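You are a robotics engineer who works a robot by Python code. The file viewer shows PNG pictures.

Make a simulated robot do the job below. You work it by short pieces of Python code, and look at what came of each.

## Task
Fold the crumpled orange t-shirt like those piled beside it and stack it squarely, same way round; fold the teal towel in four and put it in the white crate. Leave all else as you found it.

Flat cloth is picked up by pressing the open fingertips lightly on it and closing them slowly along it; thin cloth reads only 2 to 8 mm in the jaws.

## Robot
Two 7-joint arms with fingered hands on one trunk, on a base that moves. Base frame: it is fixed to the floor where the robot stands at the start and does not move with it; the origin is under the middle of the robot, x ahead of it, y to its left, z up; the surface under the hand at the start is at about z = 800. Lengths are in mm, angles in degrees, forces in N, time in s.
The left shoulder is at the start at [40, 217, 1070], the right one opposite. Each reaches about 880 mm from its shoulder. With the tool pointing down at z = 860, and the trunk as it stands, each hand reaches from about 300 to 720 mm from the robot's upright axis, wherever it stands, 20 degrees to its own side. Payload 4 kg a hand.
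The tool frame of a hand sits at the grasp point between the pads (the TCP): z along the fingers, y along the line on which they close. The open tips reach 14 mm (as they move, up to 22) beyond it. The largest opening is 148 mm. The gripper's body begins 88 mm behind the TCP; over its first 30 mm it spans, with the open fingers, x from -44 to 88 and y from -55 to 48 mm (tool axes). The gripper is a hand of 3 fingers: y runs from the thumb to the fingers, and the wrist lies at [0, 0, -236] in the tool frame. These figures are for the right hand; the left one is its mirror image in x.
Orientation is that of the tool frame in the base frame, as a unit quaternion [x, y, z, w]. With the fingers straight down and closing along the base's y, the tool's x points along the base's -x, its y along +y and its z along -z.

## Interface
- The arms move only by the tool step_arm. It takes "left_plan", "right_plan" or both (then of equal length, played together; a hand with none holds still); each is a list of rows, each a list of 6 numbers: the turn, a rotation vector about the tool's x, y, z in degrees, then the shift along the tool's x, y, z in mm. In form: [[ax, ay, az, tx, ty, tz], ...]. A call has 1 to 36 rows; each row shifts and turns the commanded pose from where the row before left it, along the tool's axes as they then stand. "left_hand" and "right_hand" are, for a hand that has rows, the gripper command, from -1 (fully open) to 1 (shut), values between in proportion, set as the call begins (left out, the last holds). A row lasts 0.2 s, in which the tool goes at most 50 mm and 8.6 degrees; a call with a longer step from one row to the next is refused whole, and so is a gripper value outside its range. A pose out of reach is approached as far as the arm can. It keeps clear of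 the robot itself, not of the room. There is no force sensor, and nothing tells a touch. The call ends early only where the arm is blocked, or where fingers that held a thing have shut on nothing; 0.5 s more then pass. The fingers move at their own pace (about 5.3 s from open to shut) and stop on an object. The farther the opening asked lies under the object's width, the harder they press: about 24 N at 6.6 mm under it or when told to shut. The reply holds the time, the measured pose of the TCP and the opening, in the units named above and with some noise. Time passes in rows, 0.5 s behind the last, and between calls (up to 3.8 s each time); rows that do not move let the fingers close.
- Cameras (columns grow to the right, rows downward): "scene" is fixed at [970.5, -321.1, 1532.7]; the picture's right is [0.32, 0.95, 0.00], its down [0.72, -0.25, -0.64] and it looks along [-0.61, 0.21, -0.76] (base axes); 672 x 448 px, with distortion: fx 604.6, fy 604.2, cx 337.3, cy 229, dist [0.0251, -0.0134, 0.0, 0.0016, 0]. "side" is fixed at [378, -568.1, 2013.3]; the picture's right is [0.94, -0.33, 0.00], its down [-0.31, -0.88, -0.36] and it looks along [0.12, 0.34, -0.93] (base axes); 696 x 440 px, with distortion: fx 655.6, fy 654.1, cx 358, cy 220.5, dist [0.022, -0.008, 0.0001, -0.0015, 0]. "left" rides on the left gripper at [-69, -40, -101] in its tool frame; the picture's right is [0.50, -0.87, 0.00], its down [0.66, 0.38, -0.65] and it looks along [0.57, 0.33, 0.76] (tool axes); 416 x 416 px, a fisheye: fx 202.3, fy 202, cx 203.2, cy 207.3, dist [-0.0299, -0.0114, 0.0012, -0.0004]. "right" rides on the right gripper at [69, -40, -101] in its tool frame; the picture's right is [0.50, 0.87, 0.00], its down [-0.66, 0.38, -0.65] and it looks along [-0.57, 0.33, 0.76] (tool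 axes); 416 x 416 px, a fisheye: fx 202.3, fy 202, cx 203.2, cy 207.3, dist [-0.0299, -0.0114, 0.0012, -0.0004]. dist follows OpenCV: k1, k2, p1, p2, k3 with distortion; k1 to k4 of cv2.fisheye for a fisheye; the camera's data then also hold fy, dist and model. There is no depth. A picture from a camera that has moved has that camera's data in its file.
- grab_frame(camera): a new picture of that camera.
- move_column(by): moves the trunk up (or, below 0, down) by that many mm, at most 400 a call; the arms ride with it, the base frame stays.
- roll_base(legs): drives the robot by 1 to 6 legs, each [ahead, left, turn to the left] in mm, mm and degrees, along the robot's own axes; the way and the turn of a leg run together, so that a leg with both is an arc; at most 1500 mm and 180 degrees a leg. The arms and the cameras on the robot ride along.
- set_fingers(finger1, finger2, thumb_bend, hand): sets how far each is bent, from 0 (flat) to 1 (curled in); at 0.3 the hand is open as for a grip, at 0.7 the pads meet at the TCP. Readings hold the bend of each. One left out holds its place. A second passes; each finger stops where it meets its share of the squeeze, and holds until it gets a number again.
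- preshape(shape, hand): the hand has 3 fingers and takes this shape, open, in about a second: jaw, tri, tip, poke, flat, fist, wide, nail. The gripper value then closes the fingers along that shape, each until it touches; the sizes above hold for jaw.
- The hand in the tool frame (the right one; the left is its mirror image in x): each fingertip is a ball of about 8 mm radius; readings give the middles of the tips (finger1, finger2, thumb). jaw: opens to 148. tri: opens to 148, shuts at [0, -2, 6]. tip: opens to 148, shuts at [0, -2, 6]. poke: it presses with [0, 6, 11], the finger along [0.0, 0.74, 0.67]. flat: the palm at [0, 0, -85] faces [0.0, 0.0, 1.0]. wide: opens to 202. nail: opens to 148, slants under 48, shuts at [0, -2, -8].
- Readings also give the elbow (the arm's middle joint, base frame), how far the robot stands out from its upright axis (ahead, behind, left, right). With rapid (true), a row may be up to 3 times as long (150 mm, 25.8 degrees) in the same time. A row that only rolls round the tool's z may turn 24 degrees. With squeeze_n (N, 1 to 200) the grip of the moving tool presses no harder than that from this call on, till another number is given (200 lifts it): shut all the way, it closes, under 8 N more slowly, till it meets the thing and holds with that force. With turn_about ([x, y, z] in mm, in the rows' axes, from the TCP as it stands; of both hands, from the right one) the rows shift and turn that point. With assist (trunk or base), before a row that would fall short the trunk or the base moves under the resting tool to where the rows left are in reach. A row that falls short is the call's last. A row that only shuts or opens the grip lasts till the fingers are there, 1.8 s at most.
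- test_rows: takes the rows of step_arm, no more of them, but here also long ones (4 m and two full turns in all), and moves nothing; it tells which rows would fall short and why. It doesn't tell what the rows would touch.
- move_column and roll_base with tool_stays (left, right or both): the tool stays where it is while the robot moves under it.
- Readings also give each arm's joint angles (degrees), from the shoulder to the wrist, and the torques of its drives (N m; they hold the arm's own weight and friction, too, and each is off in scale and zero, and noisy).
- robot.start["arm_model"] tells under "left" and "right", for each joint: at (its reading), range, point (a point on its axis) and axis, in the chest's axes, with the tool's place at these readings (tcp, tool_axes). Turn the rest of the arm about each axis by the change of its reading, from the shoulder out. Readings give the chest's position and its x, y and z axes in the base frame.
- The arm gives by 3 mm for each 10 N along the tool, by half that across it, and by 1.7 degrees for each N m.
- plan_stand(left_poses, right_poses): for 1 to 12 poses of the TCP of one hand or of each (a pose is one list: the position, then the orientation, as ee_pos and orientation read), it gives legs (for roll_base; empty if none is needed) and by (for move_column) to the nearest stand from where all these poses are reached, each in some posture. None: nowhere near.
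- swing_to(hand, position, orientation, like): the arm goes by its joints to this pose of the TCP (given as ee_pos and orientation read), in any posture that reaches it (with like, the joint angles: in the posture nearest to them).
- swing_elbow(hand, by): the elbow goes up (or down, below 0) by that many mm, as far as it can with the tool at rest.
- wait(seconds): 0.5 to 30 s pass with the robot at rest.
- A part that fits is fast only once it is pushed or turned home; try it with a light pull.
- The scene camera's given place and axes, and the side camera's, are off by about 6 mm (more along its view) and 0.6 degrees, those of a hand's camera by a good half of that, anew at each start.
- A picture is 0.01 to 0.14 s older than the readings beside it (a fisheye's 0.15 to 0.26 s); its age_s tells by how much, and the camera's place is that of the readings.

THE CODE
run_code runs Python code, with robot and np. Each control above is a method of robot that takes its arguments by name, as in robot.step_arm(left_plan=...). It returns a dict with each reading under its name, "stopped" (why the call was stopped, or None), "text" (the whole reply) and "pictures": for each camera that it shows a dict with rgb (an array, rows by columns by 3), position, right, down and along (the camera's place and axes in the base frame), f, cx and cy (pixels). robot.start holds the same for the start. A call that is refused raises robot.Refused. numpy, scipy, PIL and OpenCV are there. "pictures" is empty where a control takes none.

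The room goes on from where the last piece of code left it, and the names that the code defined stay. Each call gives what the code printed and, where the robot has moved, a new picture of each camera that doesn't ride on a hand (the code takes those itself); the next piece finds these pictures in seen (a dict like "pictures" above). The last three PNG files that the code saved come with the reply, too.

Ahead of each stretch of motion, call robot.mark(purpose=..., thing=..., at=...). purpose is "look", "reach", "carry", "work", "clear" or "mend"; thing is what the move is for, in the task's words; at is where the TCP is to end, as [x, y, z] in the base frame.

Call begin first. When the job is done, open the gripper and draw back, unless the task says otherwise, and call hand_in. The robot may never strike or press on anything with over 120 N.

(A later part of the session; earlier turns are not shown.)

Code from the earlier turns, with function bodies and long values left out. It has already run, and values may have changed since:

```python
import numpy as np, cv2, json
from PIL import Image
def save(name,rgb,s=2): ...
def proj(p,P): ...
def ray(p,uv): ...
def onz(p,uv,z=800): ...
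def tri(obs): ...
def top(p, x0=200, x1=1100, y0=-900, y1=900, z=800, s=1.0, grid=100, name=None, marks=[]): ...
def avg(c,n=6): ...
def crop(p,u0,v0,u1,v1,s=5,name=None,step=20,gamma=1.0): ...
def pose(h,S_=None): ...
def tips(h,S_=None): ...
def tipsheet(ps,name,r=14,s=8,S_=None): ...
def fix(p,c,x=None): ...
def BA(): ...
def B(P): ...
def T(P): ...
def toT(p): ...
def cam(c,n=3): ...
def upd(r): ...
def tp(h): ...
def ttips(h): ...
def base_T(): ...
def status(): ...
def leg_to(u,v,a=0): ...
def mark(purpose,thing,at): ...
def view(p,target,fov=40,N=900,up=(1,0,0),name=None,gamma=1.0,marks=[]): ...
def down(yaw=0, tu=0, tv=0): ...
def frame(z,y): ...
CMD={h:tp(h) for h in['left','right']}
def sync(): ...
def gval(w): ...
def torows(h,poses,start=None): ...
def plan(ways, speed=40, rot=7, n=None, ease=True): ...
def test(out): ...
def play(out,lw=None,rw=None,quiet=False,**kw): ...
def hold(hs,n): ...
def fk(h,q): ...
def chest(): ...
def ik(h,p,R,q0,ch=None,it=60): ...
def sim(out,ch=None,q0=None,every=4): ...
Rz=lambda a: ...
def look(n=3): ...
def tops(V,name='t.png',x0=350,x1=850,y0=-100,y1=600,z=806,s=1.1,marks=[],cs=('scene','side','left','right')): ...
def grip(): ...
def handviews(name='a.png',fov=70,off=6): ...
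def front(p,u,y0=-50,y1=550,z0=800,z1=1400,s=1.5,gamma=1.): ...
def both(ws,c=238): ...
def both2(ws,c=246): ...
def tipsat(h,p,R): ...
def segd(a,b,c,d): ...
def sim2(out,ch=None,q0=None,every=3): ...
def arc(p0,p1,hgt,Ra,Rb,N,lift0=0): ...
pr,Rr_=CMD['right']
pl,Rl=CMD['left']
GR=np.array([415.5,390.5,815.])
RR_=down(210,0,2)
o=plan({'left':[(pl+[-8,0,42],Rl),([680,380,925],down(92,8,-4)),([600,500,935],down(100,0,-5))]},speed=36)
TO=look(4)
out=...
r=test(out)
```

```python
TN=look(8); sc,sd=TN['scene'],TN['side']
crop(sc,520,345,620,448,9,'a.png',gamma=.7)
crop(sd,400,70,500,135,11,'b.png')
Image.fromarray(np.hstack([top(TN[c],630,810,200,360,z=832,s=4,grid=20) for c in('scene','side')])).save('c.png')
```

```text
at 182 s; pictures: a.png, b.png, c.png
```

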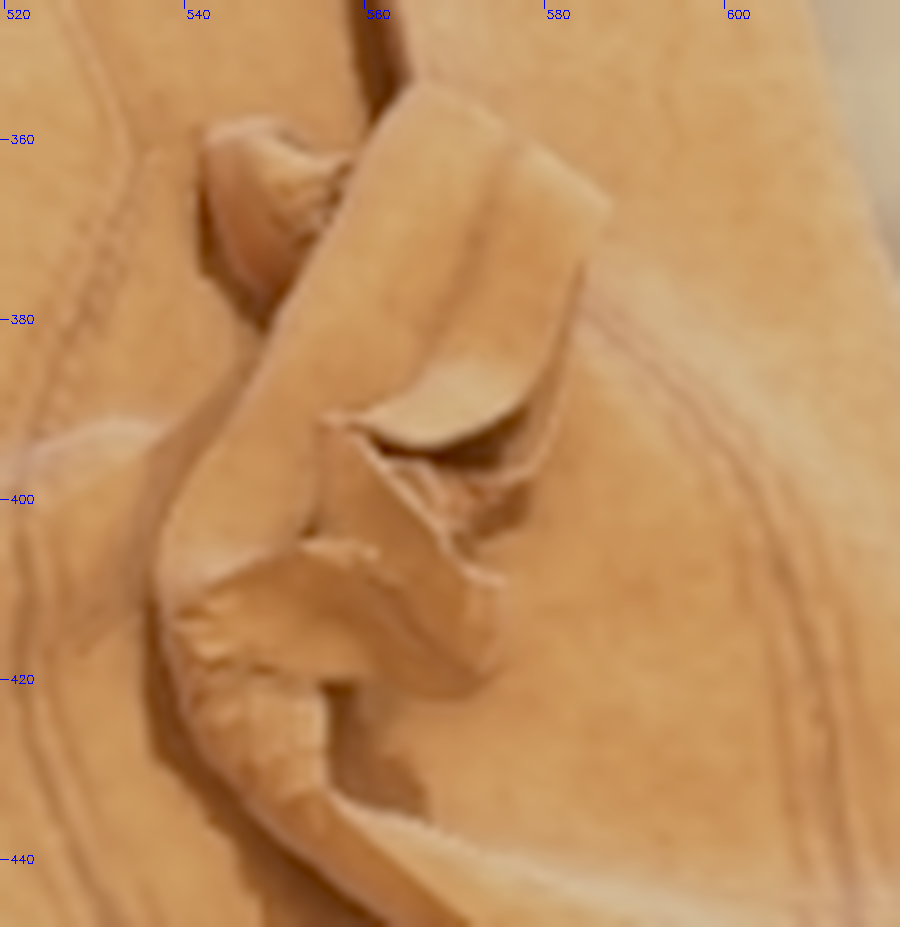

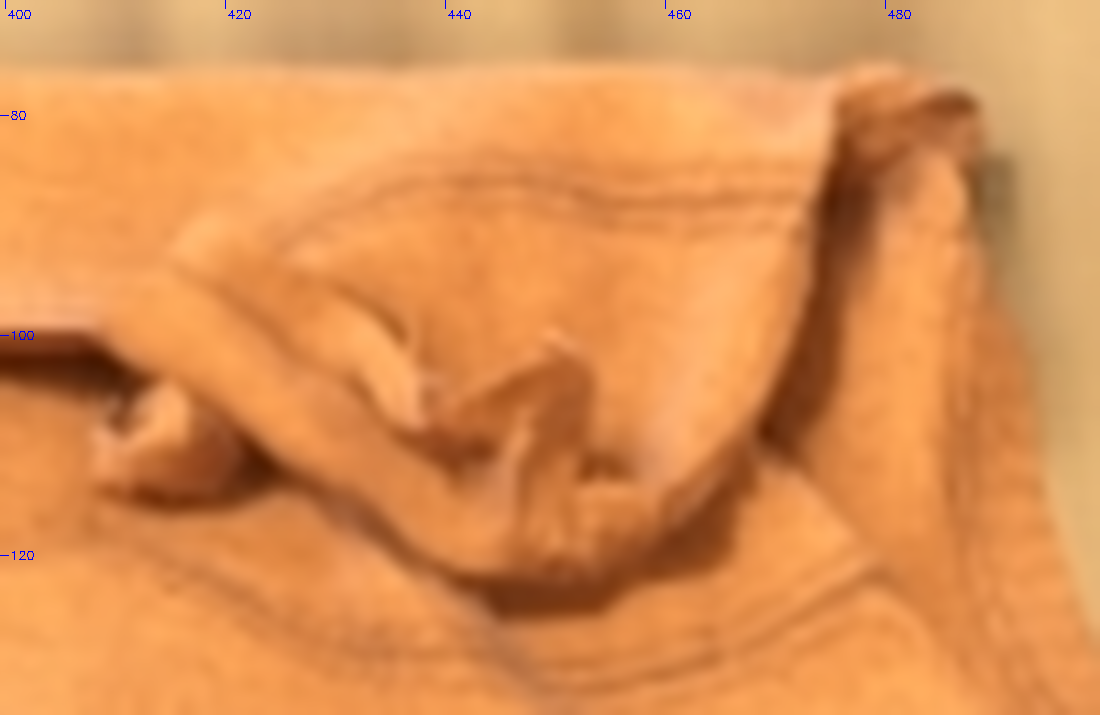

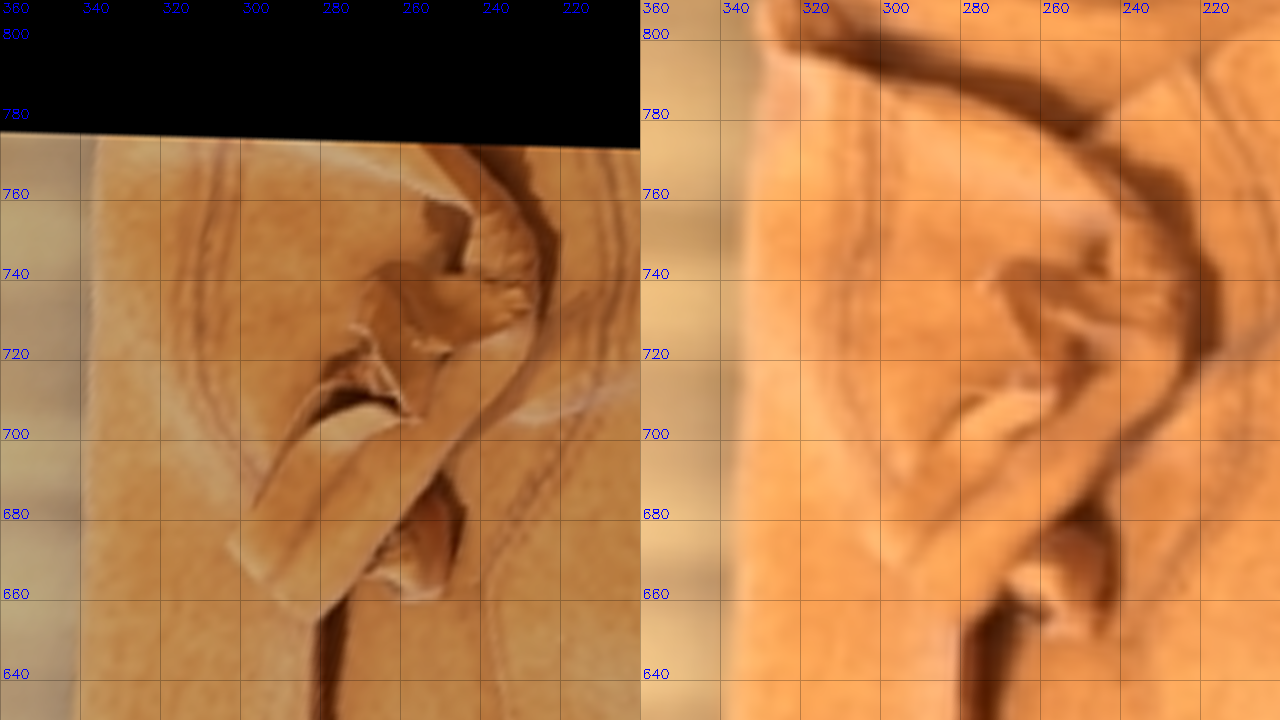

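```python
mark('work','orange t-shirt',[403,283,829])
play(plan({'right':[([403,283,829],down(200,0,50))]},speed=8),quiet=True)
GC=np.array([717,265,835.]); RC=down(130,6,-3)
pr,Rr_=CMD['right']; pl,Rl=CMD['left']
o=plan({'right':[(pr+[0,-25,36],down(190,0,42)),([408,205,890],down(130,0,18)),([405,172,880],down(75,0,4))],
        'left':[([650,430,925],down(110,3,-5)),(GC+[-5,40,65],RC),(GC+[0,2,32],RC)]},speed=36)
out={'right':[(pr+[0,-1.5*k,0],Rr_) for k in(1,2,3)]+o['right'],'left':[(pl,Rl)]*3+o['left']}
sim2(out,every=3); r=test(out)
if 'every row is in reach' in r['text']:
    mark('reach','orange t-shirt',GC)
    play(out,lw=30,rw=34,quiet=True)
    play(plan({'left':[(GC,RC)]},speed=16),quiet=True)
    pa=cam('left')
    play(hold(['left'],2),lw=0); grip()
    pb=cam('left'); p,R=tp('left')
    Image.fromarray(np.hstack([view(q,p+R.apply([0,0,6]),fov=70,N=750,up=(0,0,1),gamma=1.4)['im'] for q in(pa,pb)])).save('a.png')
```

```text
2 d 315 2 2  l [112, 44, -106, 92, -104, 103, 22] e0 elb [383, 696, 1166] r [67, 40, -84, 137, -129, 55, -26] e0 elb [405, -180, 956]
5 d 307 2 2  l [107, 32, -103, 82, -105, 100, 37] e0 elb [429, 635, 1158] r [76, 39, -80, 140, -123, 68, -16] e0 elb [422, -176, 1001]
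8 d 311 2 2  l [105, 23, -102, 73, -106, 99, 44] e0 elb [456, 581, 1151] r [80, 37, -78, 142, -124, 80, 4] e0 elb [432, -168, 1025]
11 d 317 2 2  l [103, 16, -102, 65, -107, 99, 50] e0 elb [470, 535, 1144] r [84, 35, -76, 141, -122, 90, 20] e0 elb [443, -154, 1046]
14 d 320 2 2  l [102, 11, -101, 60, -108, 98, 57] e0 elb [477, 504, 1137] r [87, 32, -76, 137, -119, 99, 33] e0 elb [451, -140, 1059]
17 d 308 1 2  l [100, 8, -101, 57, -108, 97, 58] e0 elb [480, 484, 1130] r [88, 31, -76, 137, -121, 106, 52] e0 elb [455, -131, 1065]
20 d 293 1 2  l [99, 5, -101, 55, -108, 97, 58] e0 elb [482, 469, 1121] r [88, 29, -76, 136, -123, 113, 69] e0 elb [460, -121, 1066]
23 d 282 1 2  l [98, 5, -101, 54, -109, 96, 59] e0 elb [483, 464, 1114] r [87, 28, -77, 135, -124, 119, 83] e0 elb [464, -112, 1062]
24 rows: every row is in reach
left fingertips at the last pose, as now bent (base frame): [[748.0, 59.0, 859.0], [764.0, 21.0, 864.0], [789.0, 54.0, 863.0]]
right fingertips at the last pose, as now bent (base frame): [[431.0, 42.0, 874.0], [438.0, 55.0, 874.0], [442.0, 43.0, 874.0]]
t 192.4 stopped None base [ 75.9 242.6   0.6] chest z 1069.1
left [718.7 266.6 836. ] z [ 0.11 -0.05 -0.99] y [-0.76 -0.65 -0.05] w 0.0 q [95, 6, -101, 57, -110, 92, 62] elb [ 485.  469. 1098.]
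right [404.9 171.2 879.8] z [ 0.    0.07 -1.  ] y [-0.97  0.25  0.01] w 35.2 q [87, 27, -76, 136, -125, 120, 84] elb [ 466. -109. 1062.]
left err [1.7 1.6 1. ] 0.3
left [[-6.5, 3.4, 8.0], [8.1, 4.9, 7.4], [0.0, -5.8, 7.2]] [0.7, 0.68, 0.7] 0.0
right [[21.9, 12.5, 6.1], [-21.8, 13.0, 5.4], [-0.1, -25.2, 5.6]] [0.61, 0.61, 0.6] 35.2
at 192 s; pictures: scene, side, a.png
```

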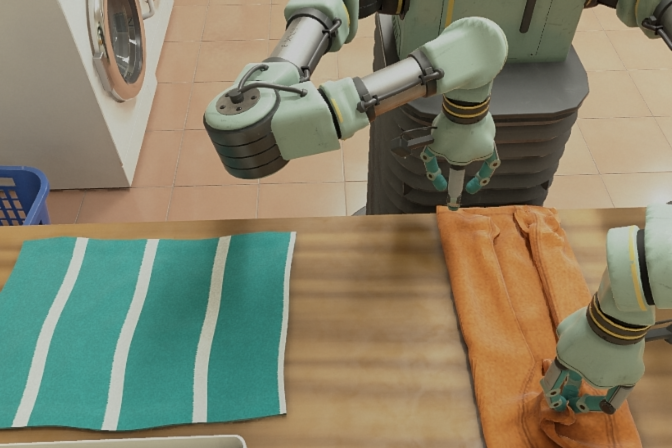

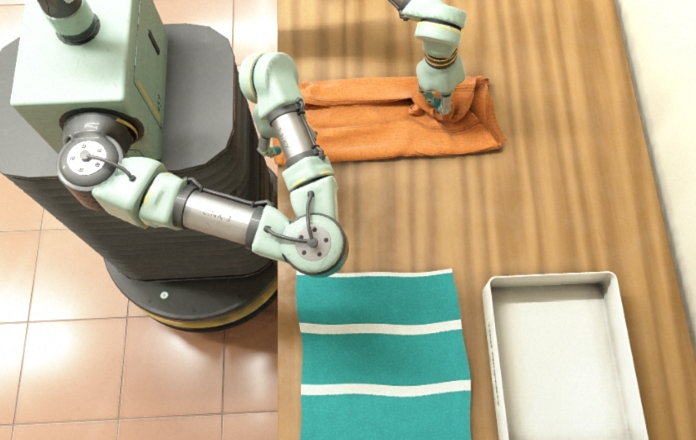

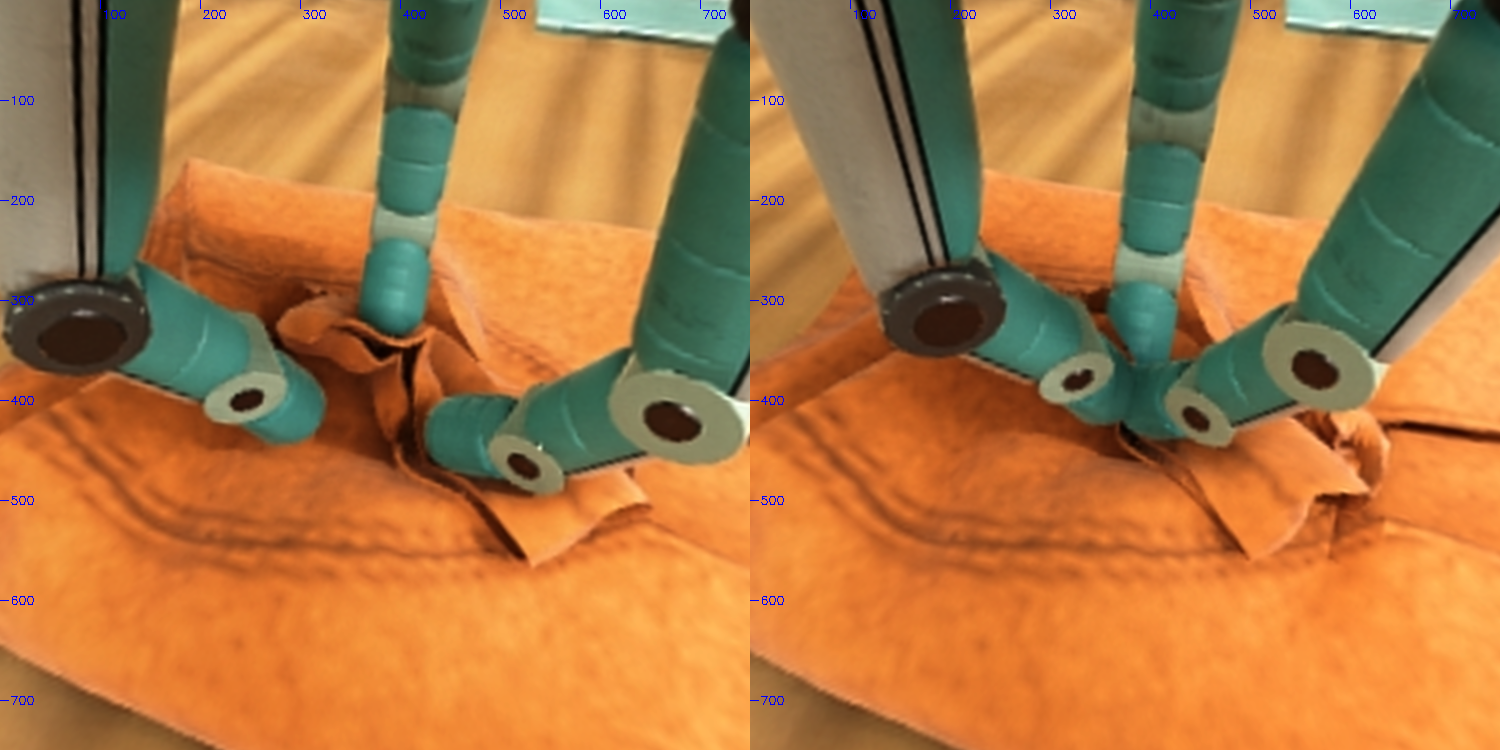

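```python
mark('work','orange t-shirt',GC+[-28,-44,2])
out=plan({'left':[(GC+[-13,-20,14],down(130,6,-3)),(GC+[-28,-44,2],down(130,4,-3))]},speed=12)
sim2(out,every=3); r=test(out)
if 'every row is in reach' in r['text']:
    play(out); grip()
    TJ=look(4); tops(TJ,z=815,x0=340,x1=890)
    p,R=tp('left'); view(TJ['left'],p+R.apply([0,0,6]),fov=90,N=750,up=(0,0,1),gamma=1.4,name='b.png');
```

```text
2 d 266 1 2  l [96, 4, -101, 57, -110, 94, 64] e0 elb [485, 456, 1104] r [87, 27, -76, 135, -125, 120, 83] e0 elb [465, -112, 1059]
5 d 249 1 2  l [95, 1, -101, 56, -110, 95, 66] e0 elb [485, 439, 1096] r [87, 27, -76, 135, -125, 120, 83] e0 elb [465, -112, 1059]
6 rows: every row is in reach
left fingertips at the last pose, as now bent (base frame): [[721.0, 13.0, 830.0], [725.0, 0.0, 831.0], [732.0, 11.0, 831.0]]
t 194.2 stopped None base [ 75.9 242.6   0.6] chest z 1069.1
left [691.  222.6 838.4] z [ 0.07 -0.05 -1.  ] y [-0.76 -0.65 -0.02] w 0.0 q [96, 2, -101, 58, -110, 94, 67] elb [ 485.  444. 1101.]
right [405.  171.1 879.8] z [ 0.    0.07 -1.  ] y [-0.97  0.25  0.01] w 35.2 q [87, 27, -76, 136, -125, 120, 84] elb [ 466. -109. 1062.]
left err [2.  1.6 1.4] 0.4
left [[-6.5, 3.4, 8.0], [8.1, 4.9, 7.4], [0.0, -5.8, 7.2]] [0.7, 0.68, 0.7] 0.0
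right [[21.9, 12.5, 6.1], [-21.8, 13.0, 5.4], [-0.1, -25.2, 5.6]] [0.61, 0.61, 0.6] 35.2
at 194 s; pictures: scene, side, t.png, b.png
```

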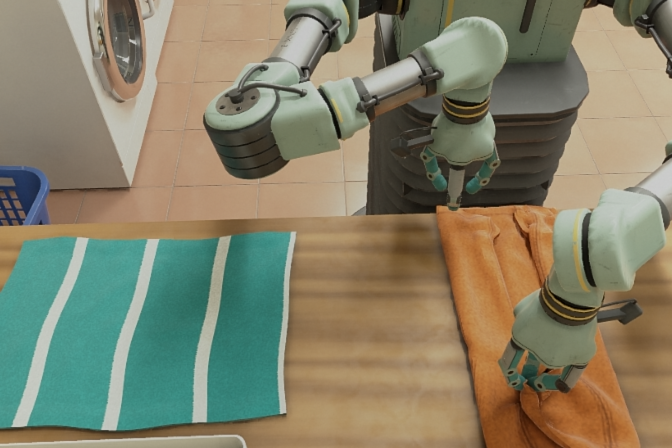

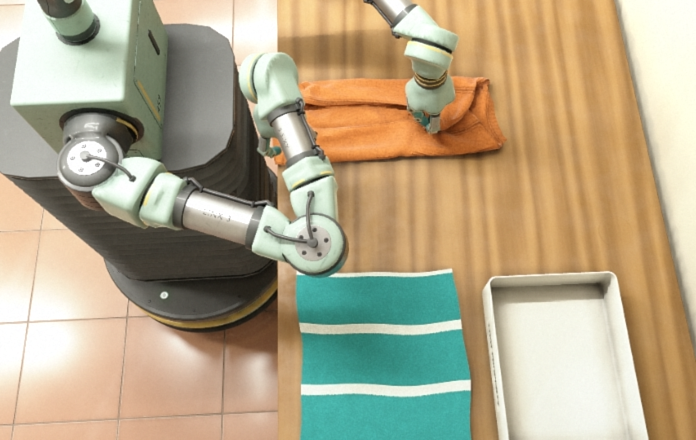

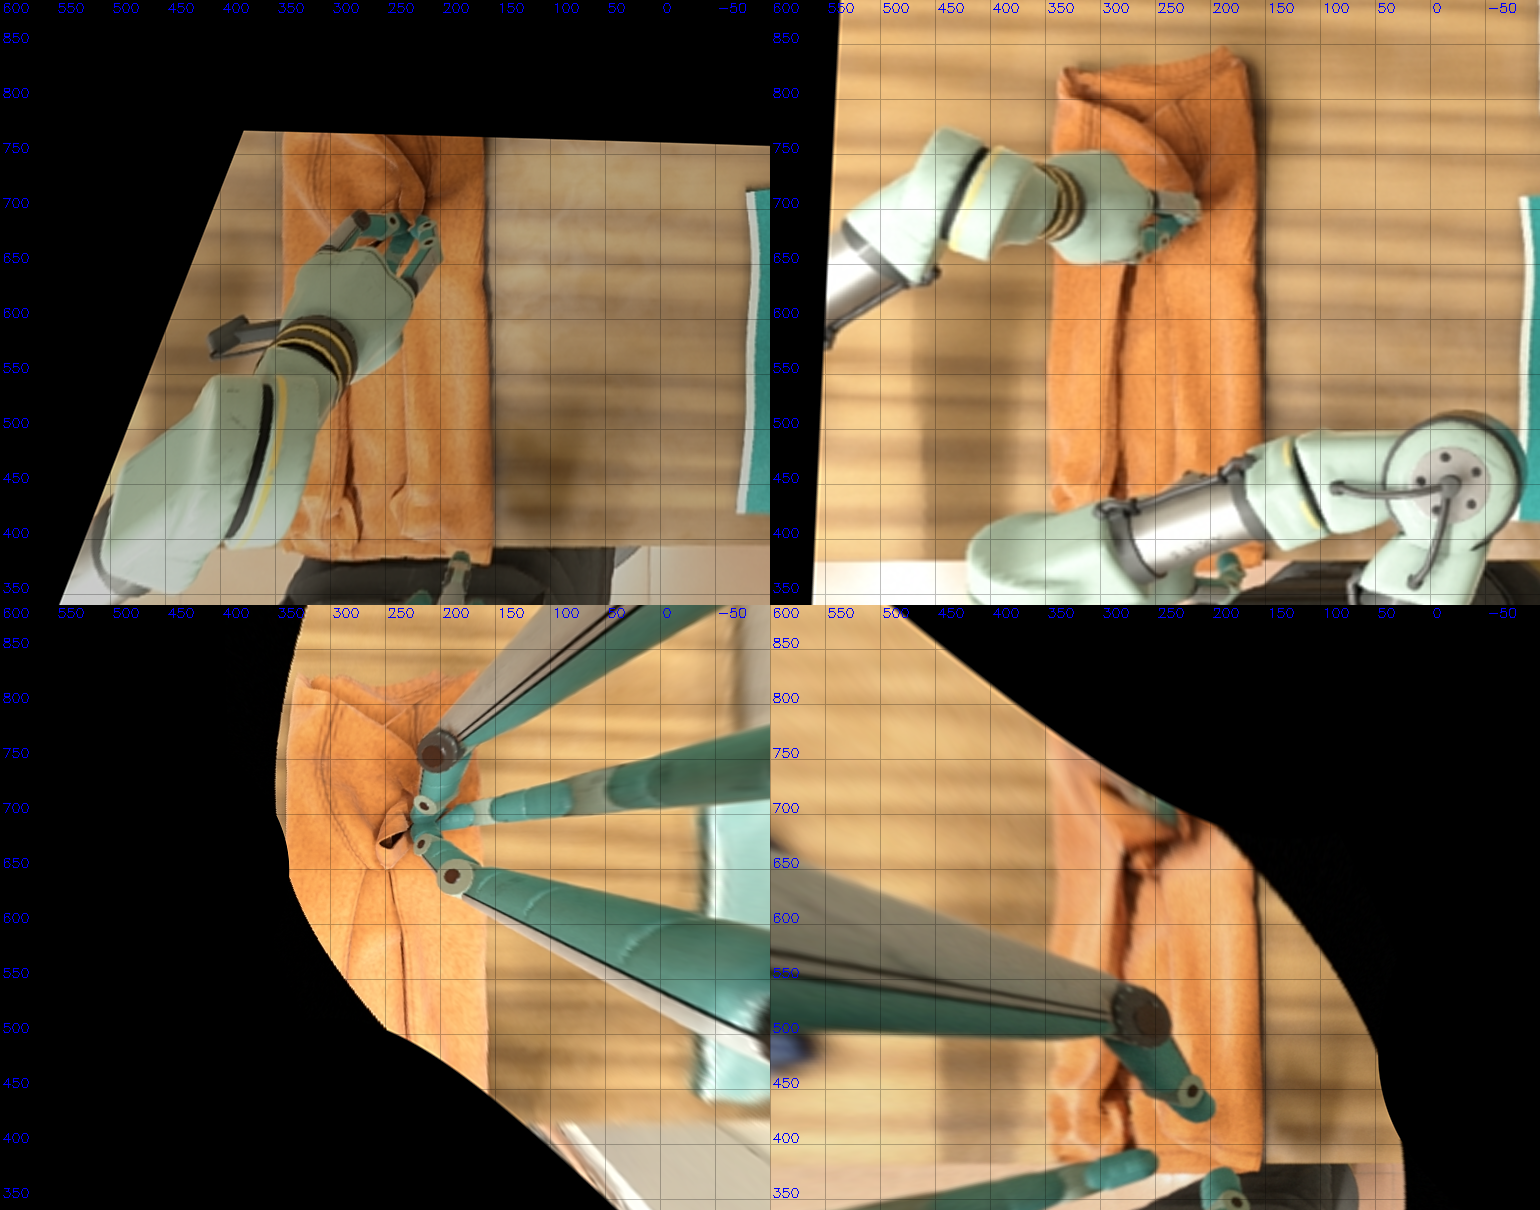

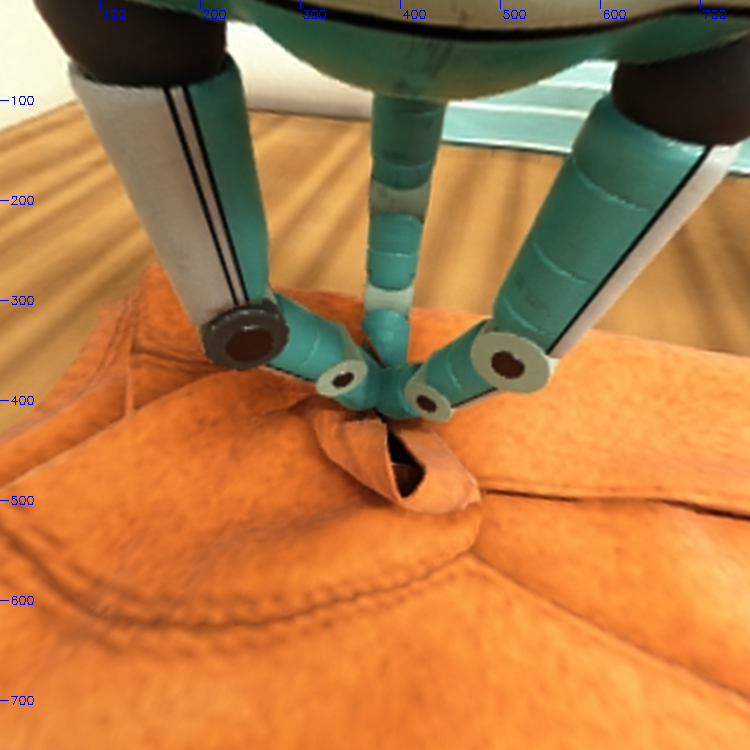

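```python
pl,Rl=CMD['left']
o=plan({'left':[(pl+[-22,-12,40],Rl),([540,300,905],down(115,0,-6)),([410,338,880],down(105,0,-5))]},speed=36)
out={'left':[(pl+[-4,-7,0],Rl),(pl+[-8,-14,-1],Rl),(pl+[-10,-17,0],Rl),(pl+[-12,-19,2],Rl)]+o['left']}
sim2(out,every=3); r=test(out)
if 'every row is in reach' in r['text']:
    mark('reach','orange t-shirt',[405,330,818])
    play({'left':out['left'][:2]},quiet=True) if False else None
    play(out,lw=34)
    TP=look(5); tops(TP,z=814,x0=340,x1=890)
    a=top(TP['left'],350,500,250,400,z=812,s=4.5,grid=25); b=top(TP['right'],350,500,110,260,z=812,s=4.5,grid=25)
    Image.fromarray((255*(np.hstack([a,b])/255.)**1.4).astype(np.uint8)).save('a.png')
```

```text
2 d 235 1 2  l [95, 0, -101, 58, -110, 94, 68] e0 elb [485, 430, 1097] r [87, 27, -76, 135, -125, 120, 83] e0 elb [465, -112, 1059]
5 d 235 1 2  l [100, 2, -100, 63, -109, 98, 69] e0 elb [482, 446, 1126] r [87, 27, -76, 135, -125, 120, 83] e0 elb [465, -112, 1059]
8 d 205 2 2  l [103, 18, -97, 92, -107, 98, 72] e0 elb [468, 546, 1146] r [87, 27, -76, 135, -125, 120, 83] e0 elb [465, -112, 1059]
11 d 172 2 2  l [104, 29, -95, 116, -107, 97, 77] e0 elb [442, 615, 1147] r [87, 27, -76, 135, -125, 120, 83] e0 elb [465, -112, 1059]
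14 d 166 2 2  l [102, 33, -94, 136, -111, 95, 87] e0 elb [434, 636, 1136] r [87, 27, -76, 135, -125, 120, 83] e0 elb [465, -112, 1059]
15 rows: every row is in reach
left fingertips at the last pose, as now bent (base frame): [[490.0, 208.0, 872.0], [487.0, 194.0, 873.0], [499.0, 201.0, 873.0]]
t 198.4 stopped None base [ 75.9 242.6   0.6] chest z 1069.1
left [411.8 338.2 880.6] z [ 0.   -0.09 -1.  ] y [-0.96 -0.26  0.02] w 34.7 q [102, 33, -93, 136, -111, 96, 88] elb [ 433.  637. 1137.]
right [404.8 171.9 879.9] z [ 0.    0.07 -1.  ] y [-0.97  0.25  0.01] w 35.2 q [87, 27, -76, 136, -125, 120, 84] elb [ 466. -109. 1062.]
left err [1.8 0.2 0.6] 0.5
at 198 s; pictures: scene, side, t.png, a.png
```

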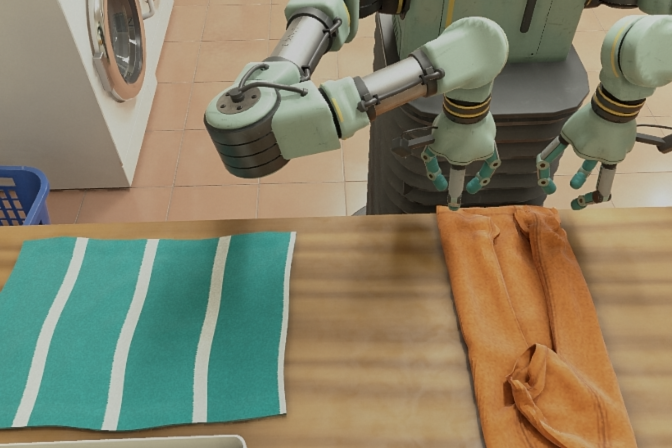

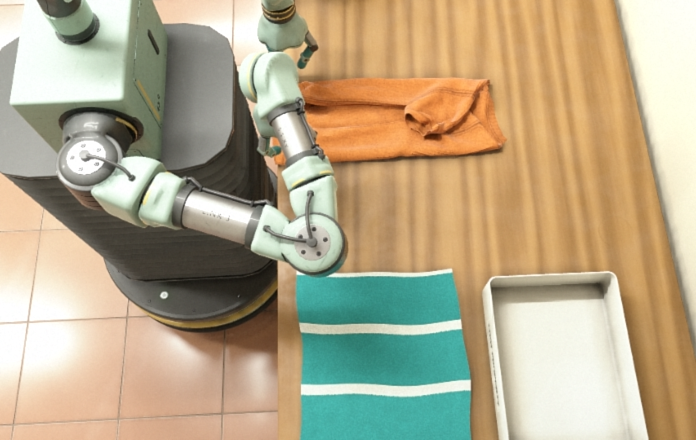

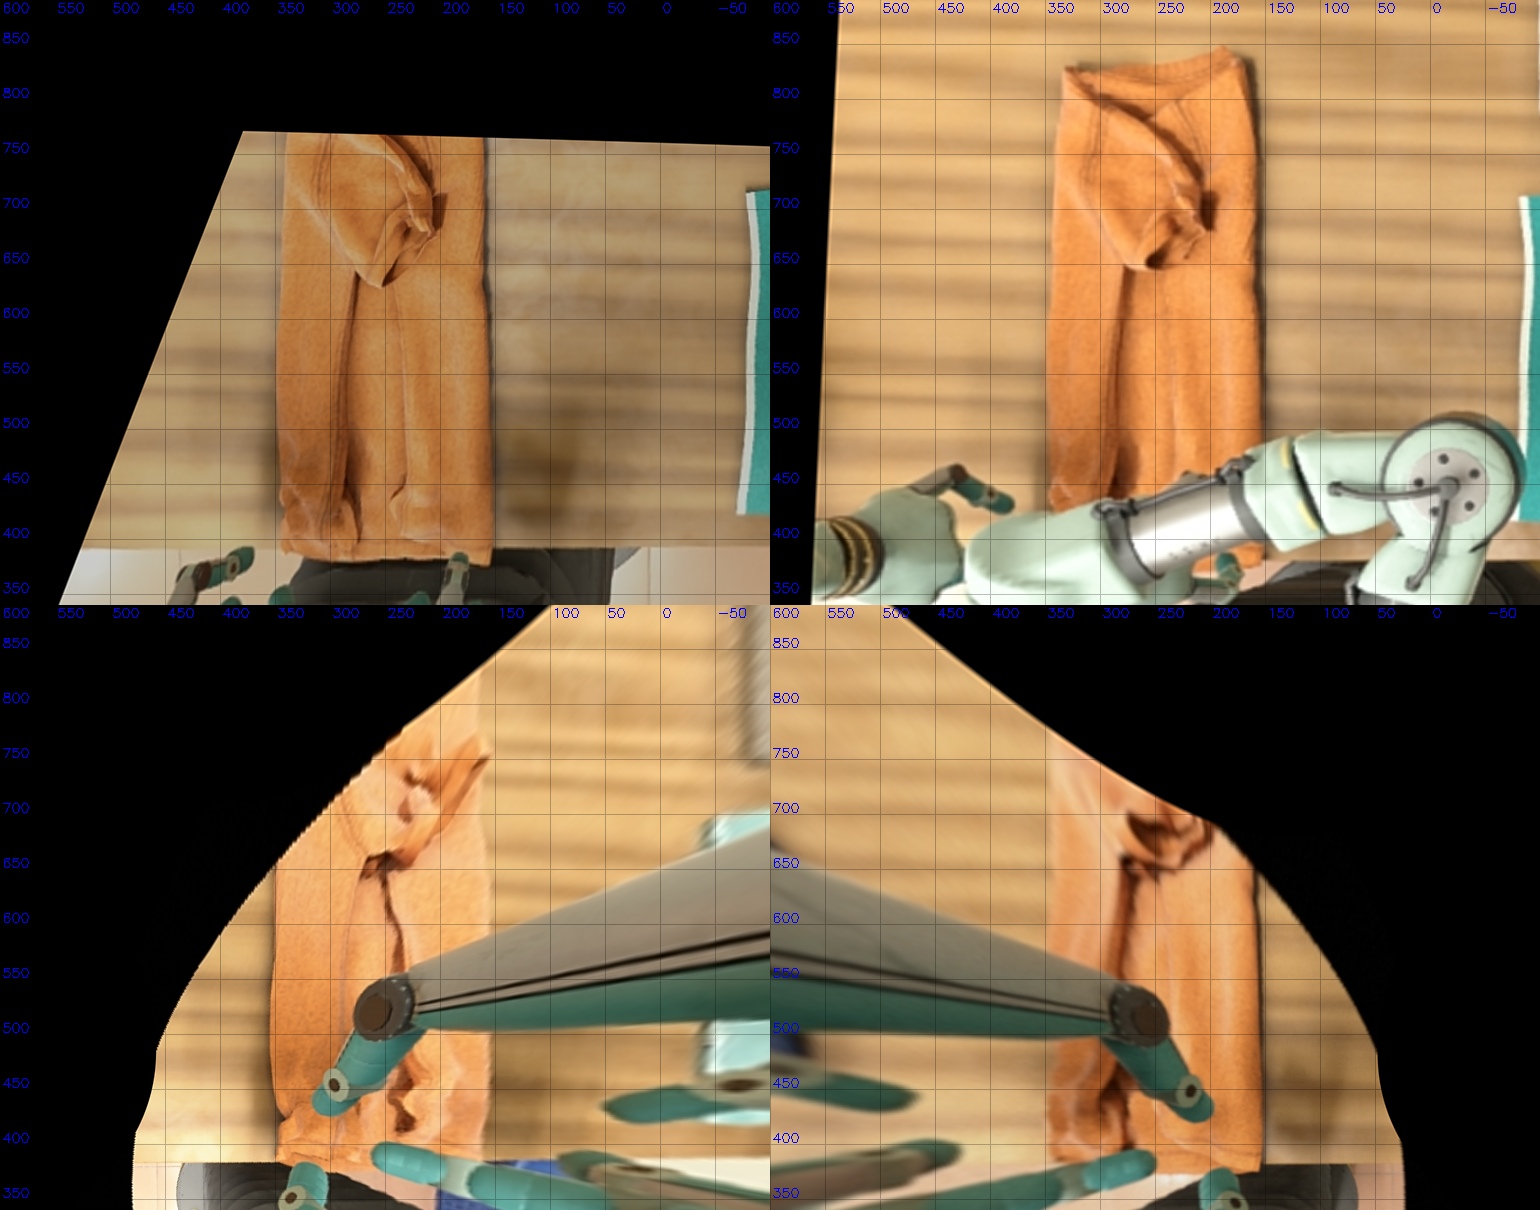

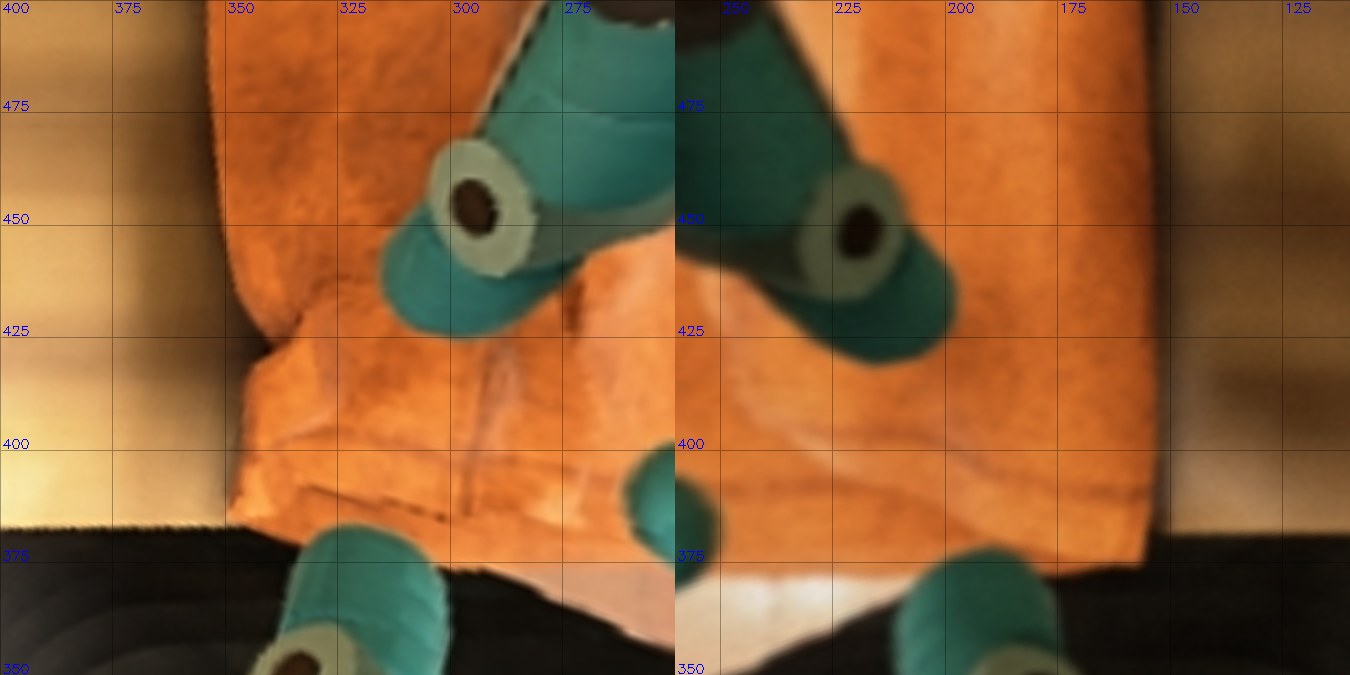

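```python
GR=np.array([395,172,818.]); GL=np.array([399,331,817.])
RR_=down(68,0,3); RL_=down(112,0,-3)
out=plan({'right':[(GR+[0,0,26],RR_),(GR,RR_)],'left':[(GL+[0,0,26],RL_),(GL,RL_)]},speed=18)
sim2(out,every=3); r=test(out)
if 'every row is in reach' in r['text']:
    mark('reach','orange t-shirt',GR)
    play(out,lw=38,rw=38); print(ttips('left').round(1),ttips('right').round(1)); handviews('a.png',fov=80)
    play(hold(['left','right'],2),lw=0,rw=0); grip(); handviews('b.png',fov=80)
```

```text
2 d 159 2 2  l [98, 29, -97, 137, -118, 96, 99] e0 elb [448, 616, 1110] r [82, 27, -79, 137, -131, 120, 92] e0 elb [464, -107, 1030]
4 d 159 2 2  l [95, 29, -100, 137, -122, 95, 101] e0 elb [450, 615, 1093] r [80, 27, -82, 137, -135, 118, 92] e0 elb [460, -109, 1013]
5 rows: every row is in reach
left fingertips at the last pose, as now bent (base frame): [[465.0, 219.0, 810.0], [470.0, 175.0, 812.0], [505.0, 201.0, 811.0]]
right fingertips at the last pose, as now bent (base frame): [[405.0, 39.0, 811.0], [432.0, 73.0, 813.0], [448.0, 33.0, 811.0]]
t 199.8 stopped None base [ 75.9 242.6   0.6] chest z 1069.2
left [400.9 331.  817.8] z [ 0.   -0.05 -1.  ] y [-0.93 -0.37  0.02] w 38.6 q [95, 29, -99, 138, -122, 96, 101] elb [ 450.  615. 1094.]
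right [394.9 171.9 818.1] z [ 0.    0.05 -1.  ] y [-0.93  0.37  0.02] w 39.1 q [80, 26, -82, 138, -135, 118, 93] elb [ 462. -107. 1015.]
right err [-0.1 -0.1  0.1] 0.5
left err [1.9 0.  0.8] 0.2
[[379.1 347.8 810.4]
 [397.2 304.6 812.7]
 [425.9 340.9 810.9]] [[373.6 156.  811.7]
 [390.  199.1 813.4]
 [419.9 162.2 810.8]]
t 202.4 stopped None base [ 75.9 242.6   0.6] chest z 1069.1
left [400.7 331.4 818.1] z [ 0.   -0.05 -1.  ] y [-0.93 -0.37  0.02] w 0.0 q [95, 29, -99, 138, -122, 96, 101] elb [ 450.  615. 1094.]
right [394.7 171.9 818.7] z [ 0.    0.05 -1.  ] y [-0.93  0.37  0.02] w 0.0 q [80, 26, -82, 138, -135, 118, 93] elb [ 462. -107. 1016.]
left err [1.7 0.4 1.1] 0.2
right err [-0.3 -0.1  0.7] 0.5
left [[-8.1, 6.2, 7.5], [9.9, 5.7, 6.7], [-0.2, -7.1, 6.3]] [0.68, 0.68, 0.7] 0.0
right [[6.9, 4.8, 7.1], [-9.1, 5.2, 6.1], [0.3, -7.5, 6.9]] [0.69, 0.69, 0.7] 0.0
at 202 s; pictures: scene, side, a.png, b.png
```

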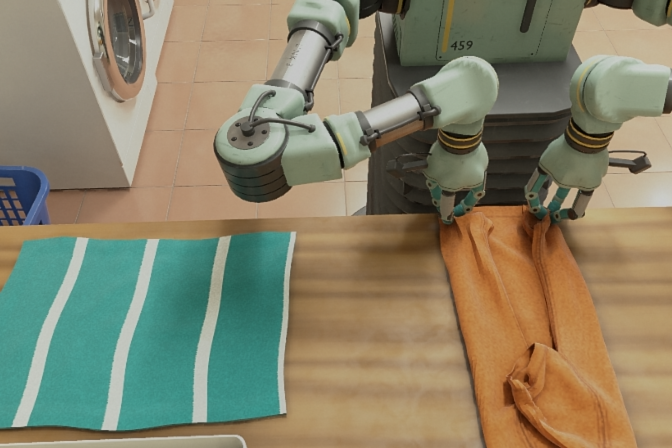

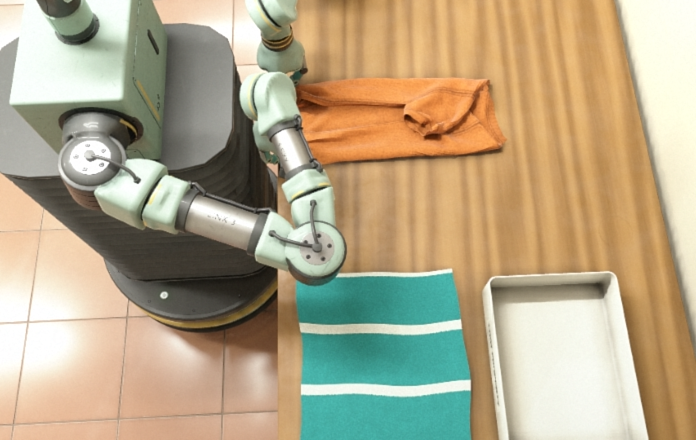

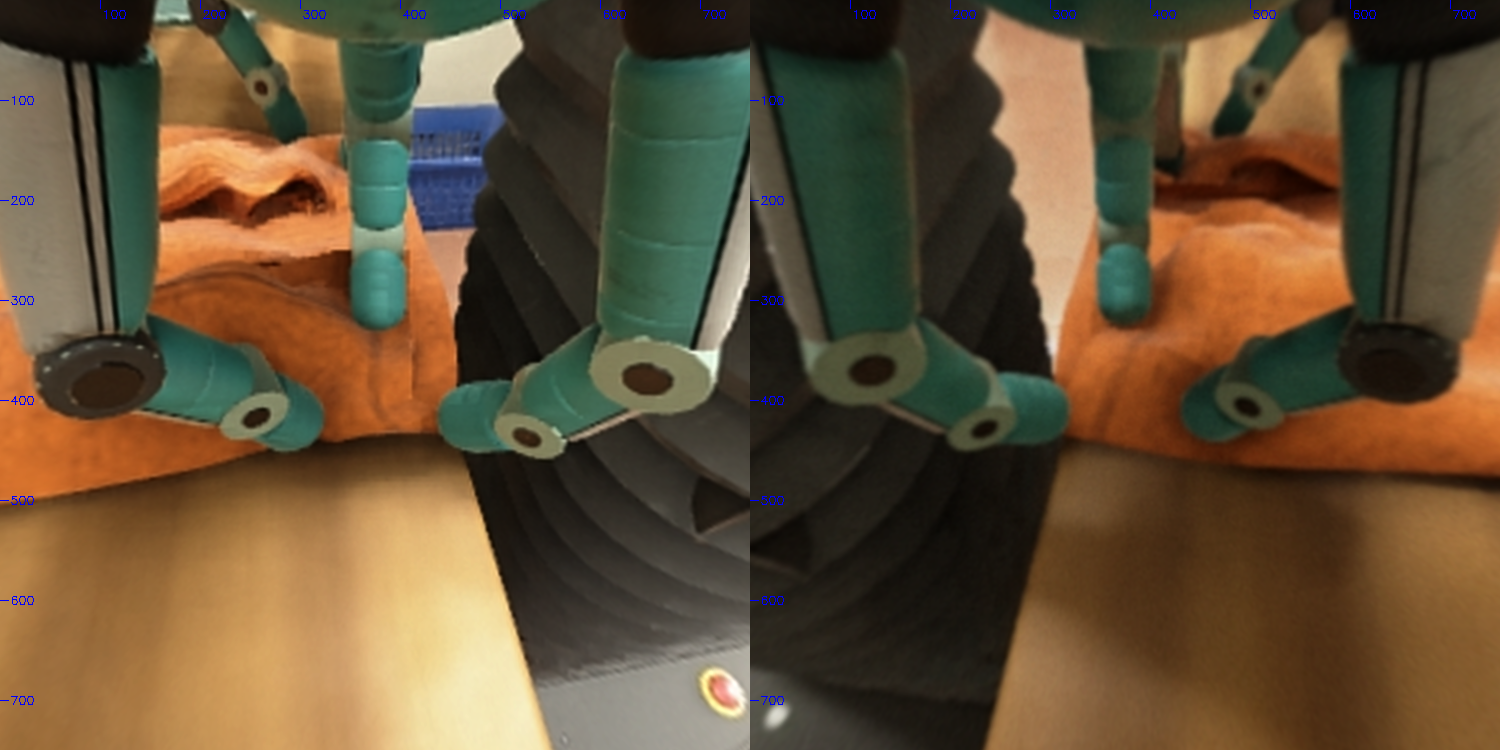

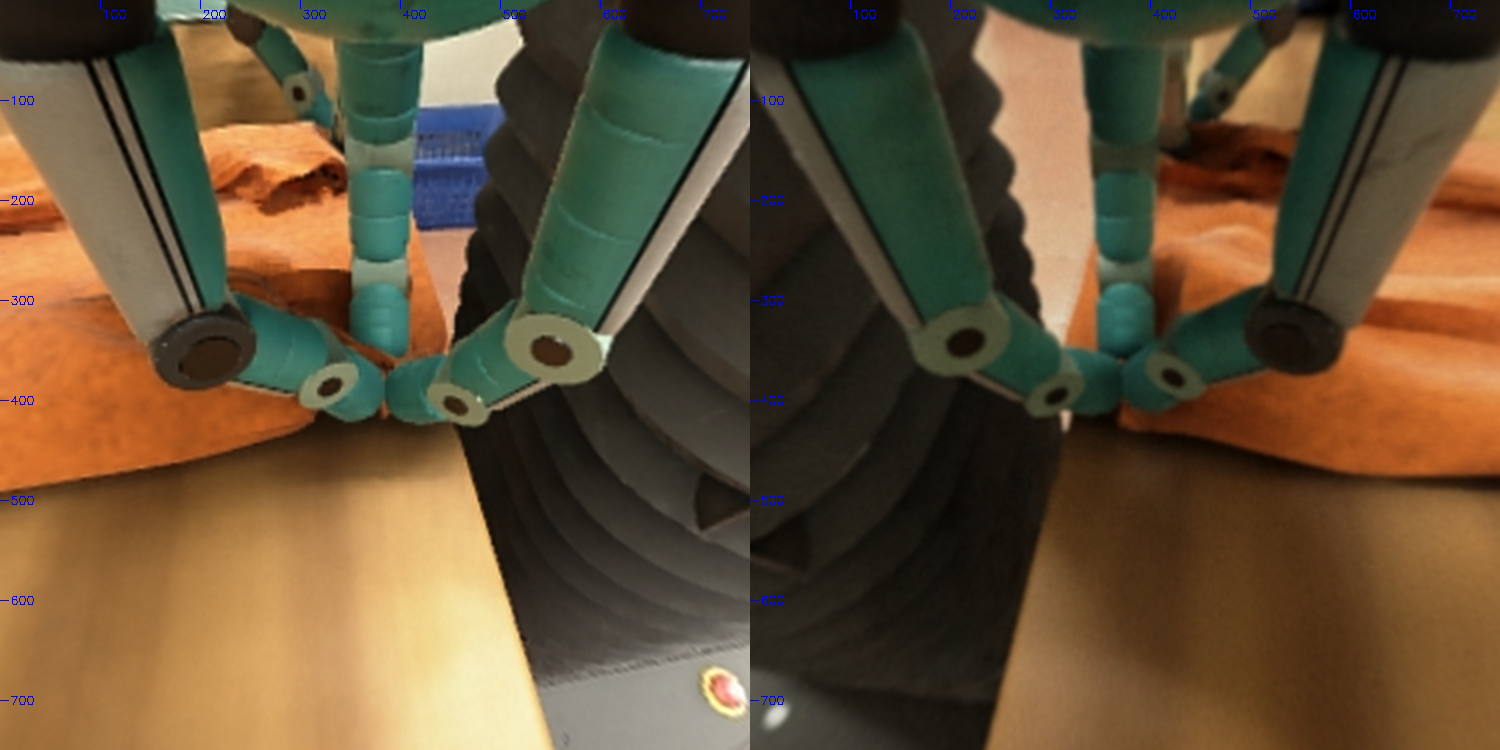

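```python
status()
V=look(3)
tops(V,'a.png',330,900,60,450,815,2)
handviews('b.png',90)
```

```text
t 202.4 stopped None base [ 75.9 242.6   0.6] chest z 1069.1
left [400.7 331.4 818.1] z [ 0.   -0.05 -1.  ] y [-0.93 -0.37  0.02] w 0.0 q [95, 29, -99, 138, -122, 96, 101] elb [ 450.  615. 1094.]
right [394.7 171.9 818.7] z [ 0.    0.05 -1.  ] y [-0.93  0.37  0.02] w 0.0 q [80, 26, -82, 138, -135, 118, 93] elb [ 462. -107. 1016.]
at 202 s; pictures: b.png
```

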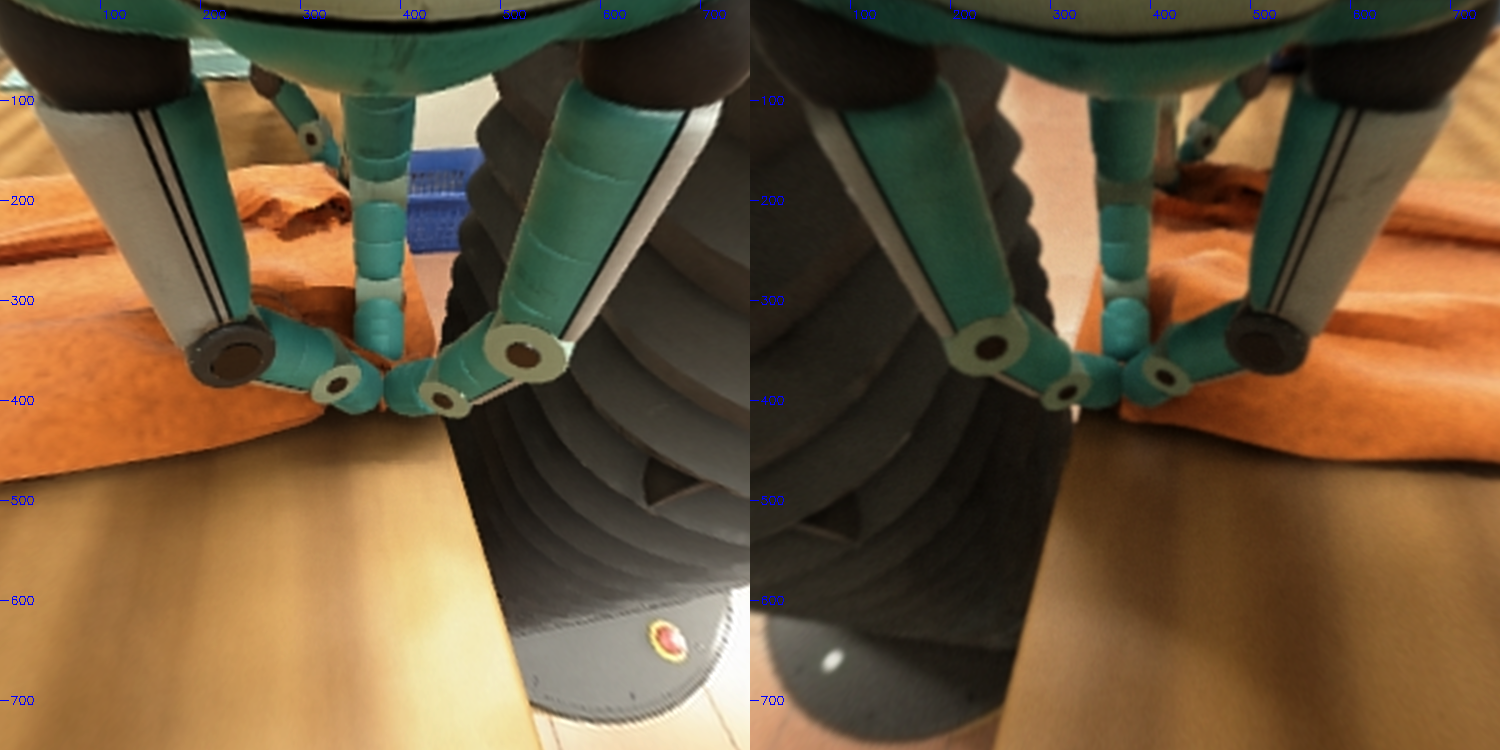

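View a.png

```text
The path a.png is not an absolute path, it should start with `/`. Maybe you meant /a.png?
```

```python
import os
print(os.getcwd())
tops(V,'c.png',330,900,60,450,815,2,cs=('scene','side'))
print(CMD['left'][0],CMD['right'][0]); grip()
```

```text
/workdir/runs/start0
[399. 331. 817.] [395. 172. 818.]
left [[-8.1, 6.2, 7.5], [9.9, 5.7, 6.7], [-0.2, -7.1, 6.3]] [0.68, 0.68, 0.7] 0.0
right [[6.9, 4.8, 7.1], [-9.1, 5.2, 6.1], [0.3, -7.5, 6.9]] [0.69, 0.69, 0.7] 0.0
at 202 s; pictures: c.png
```

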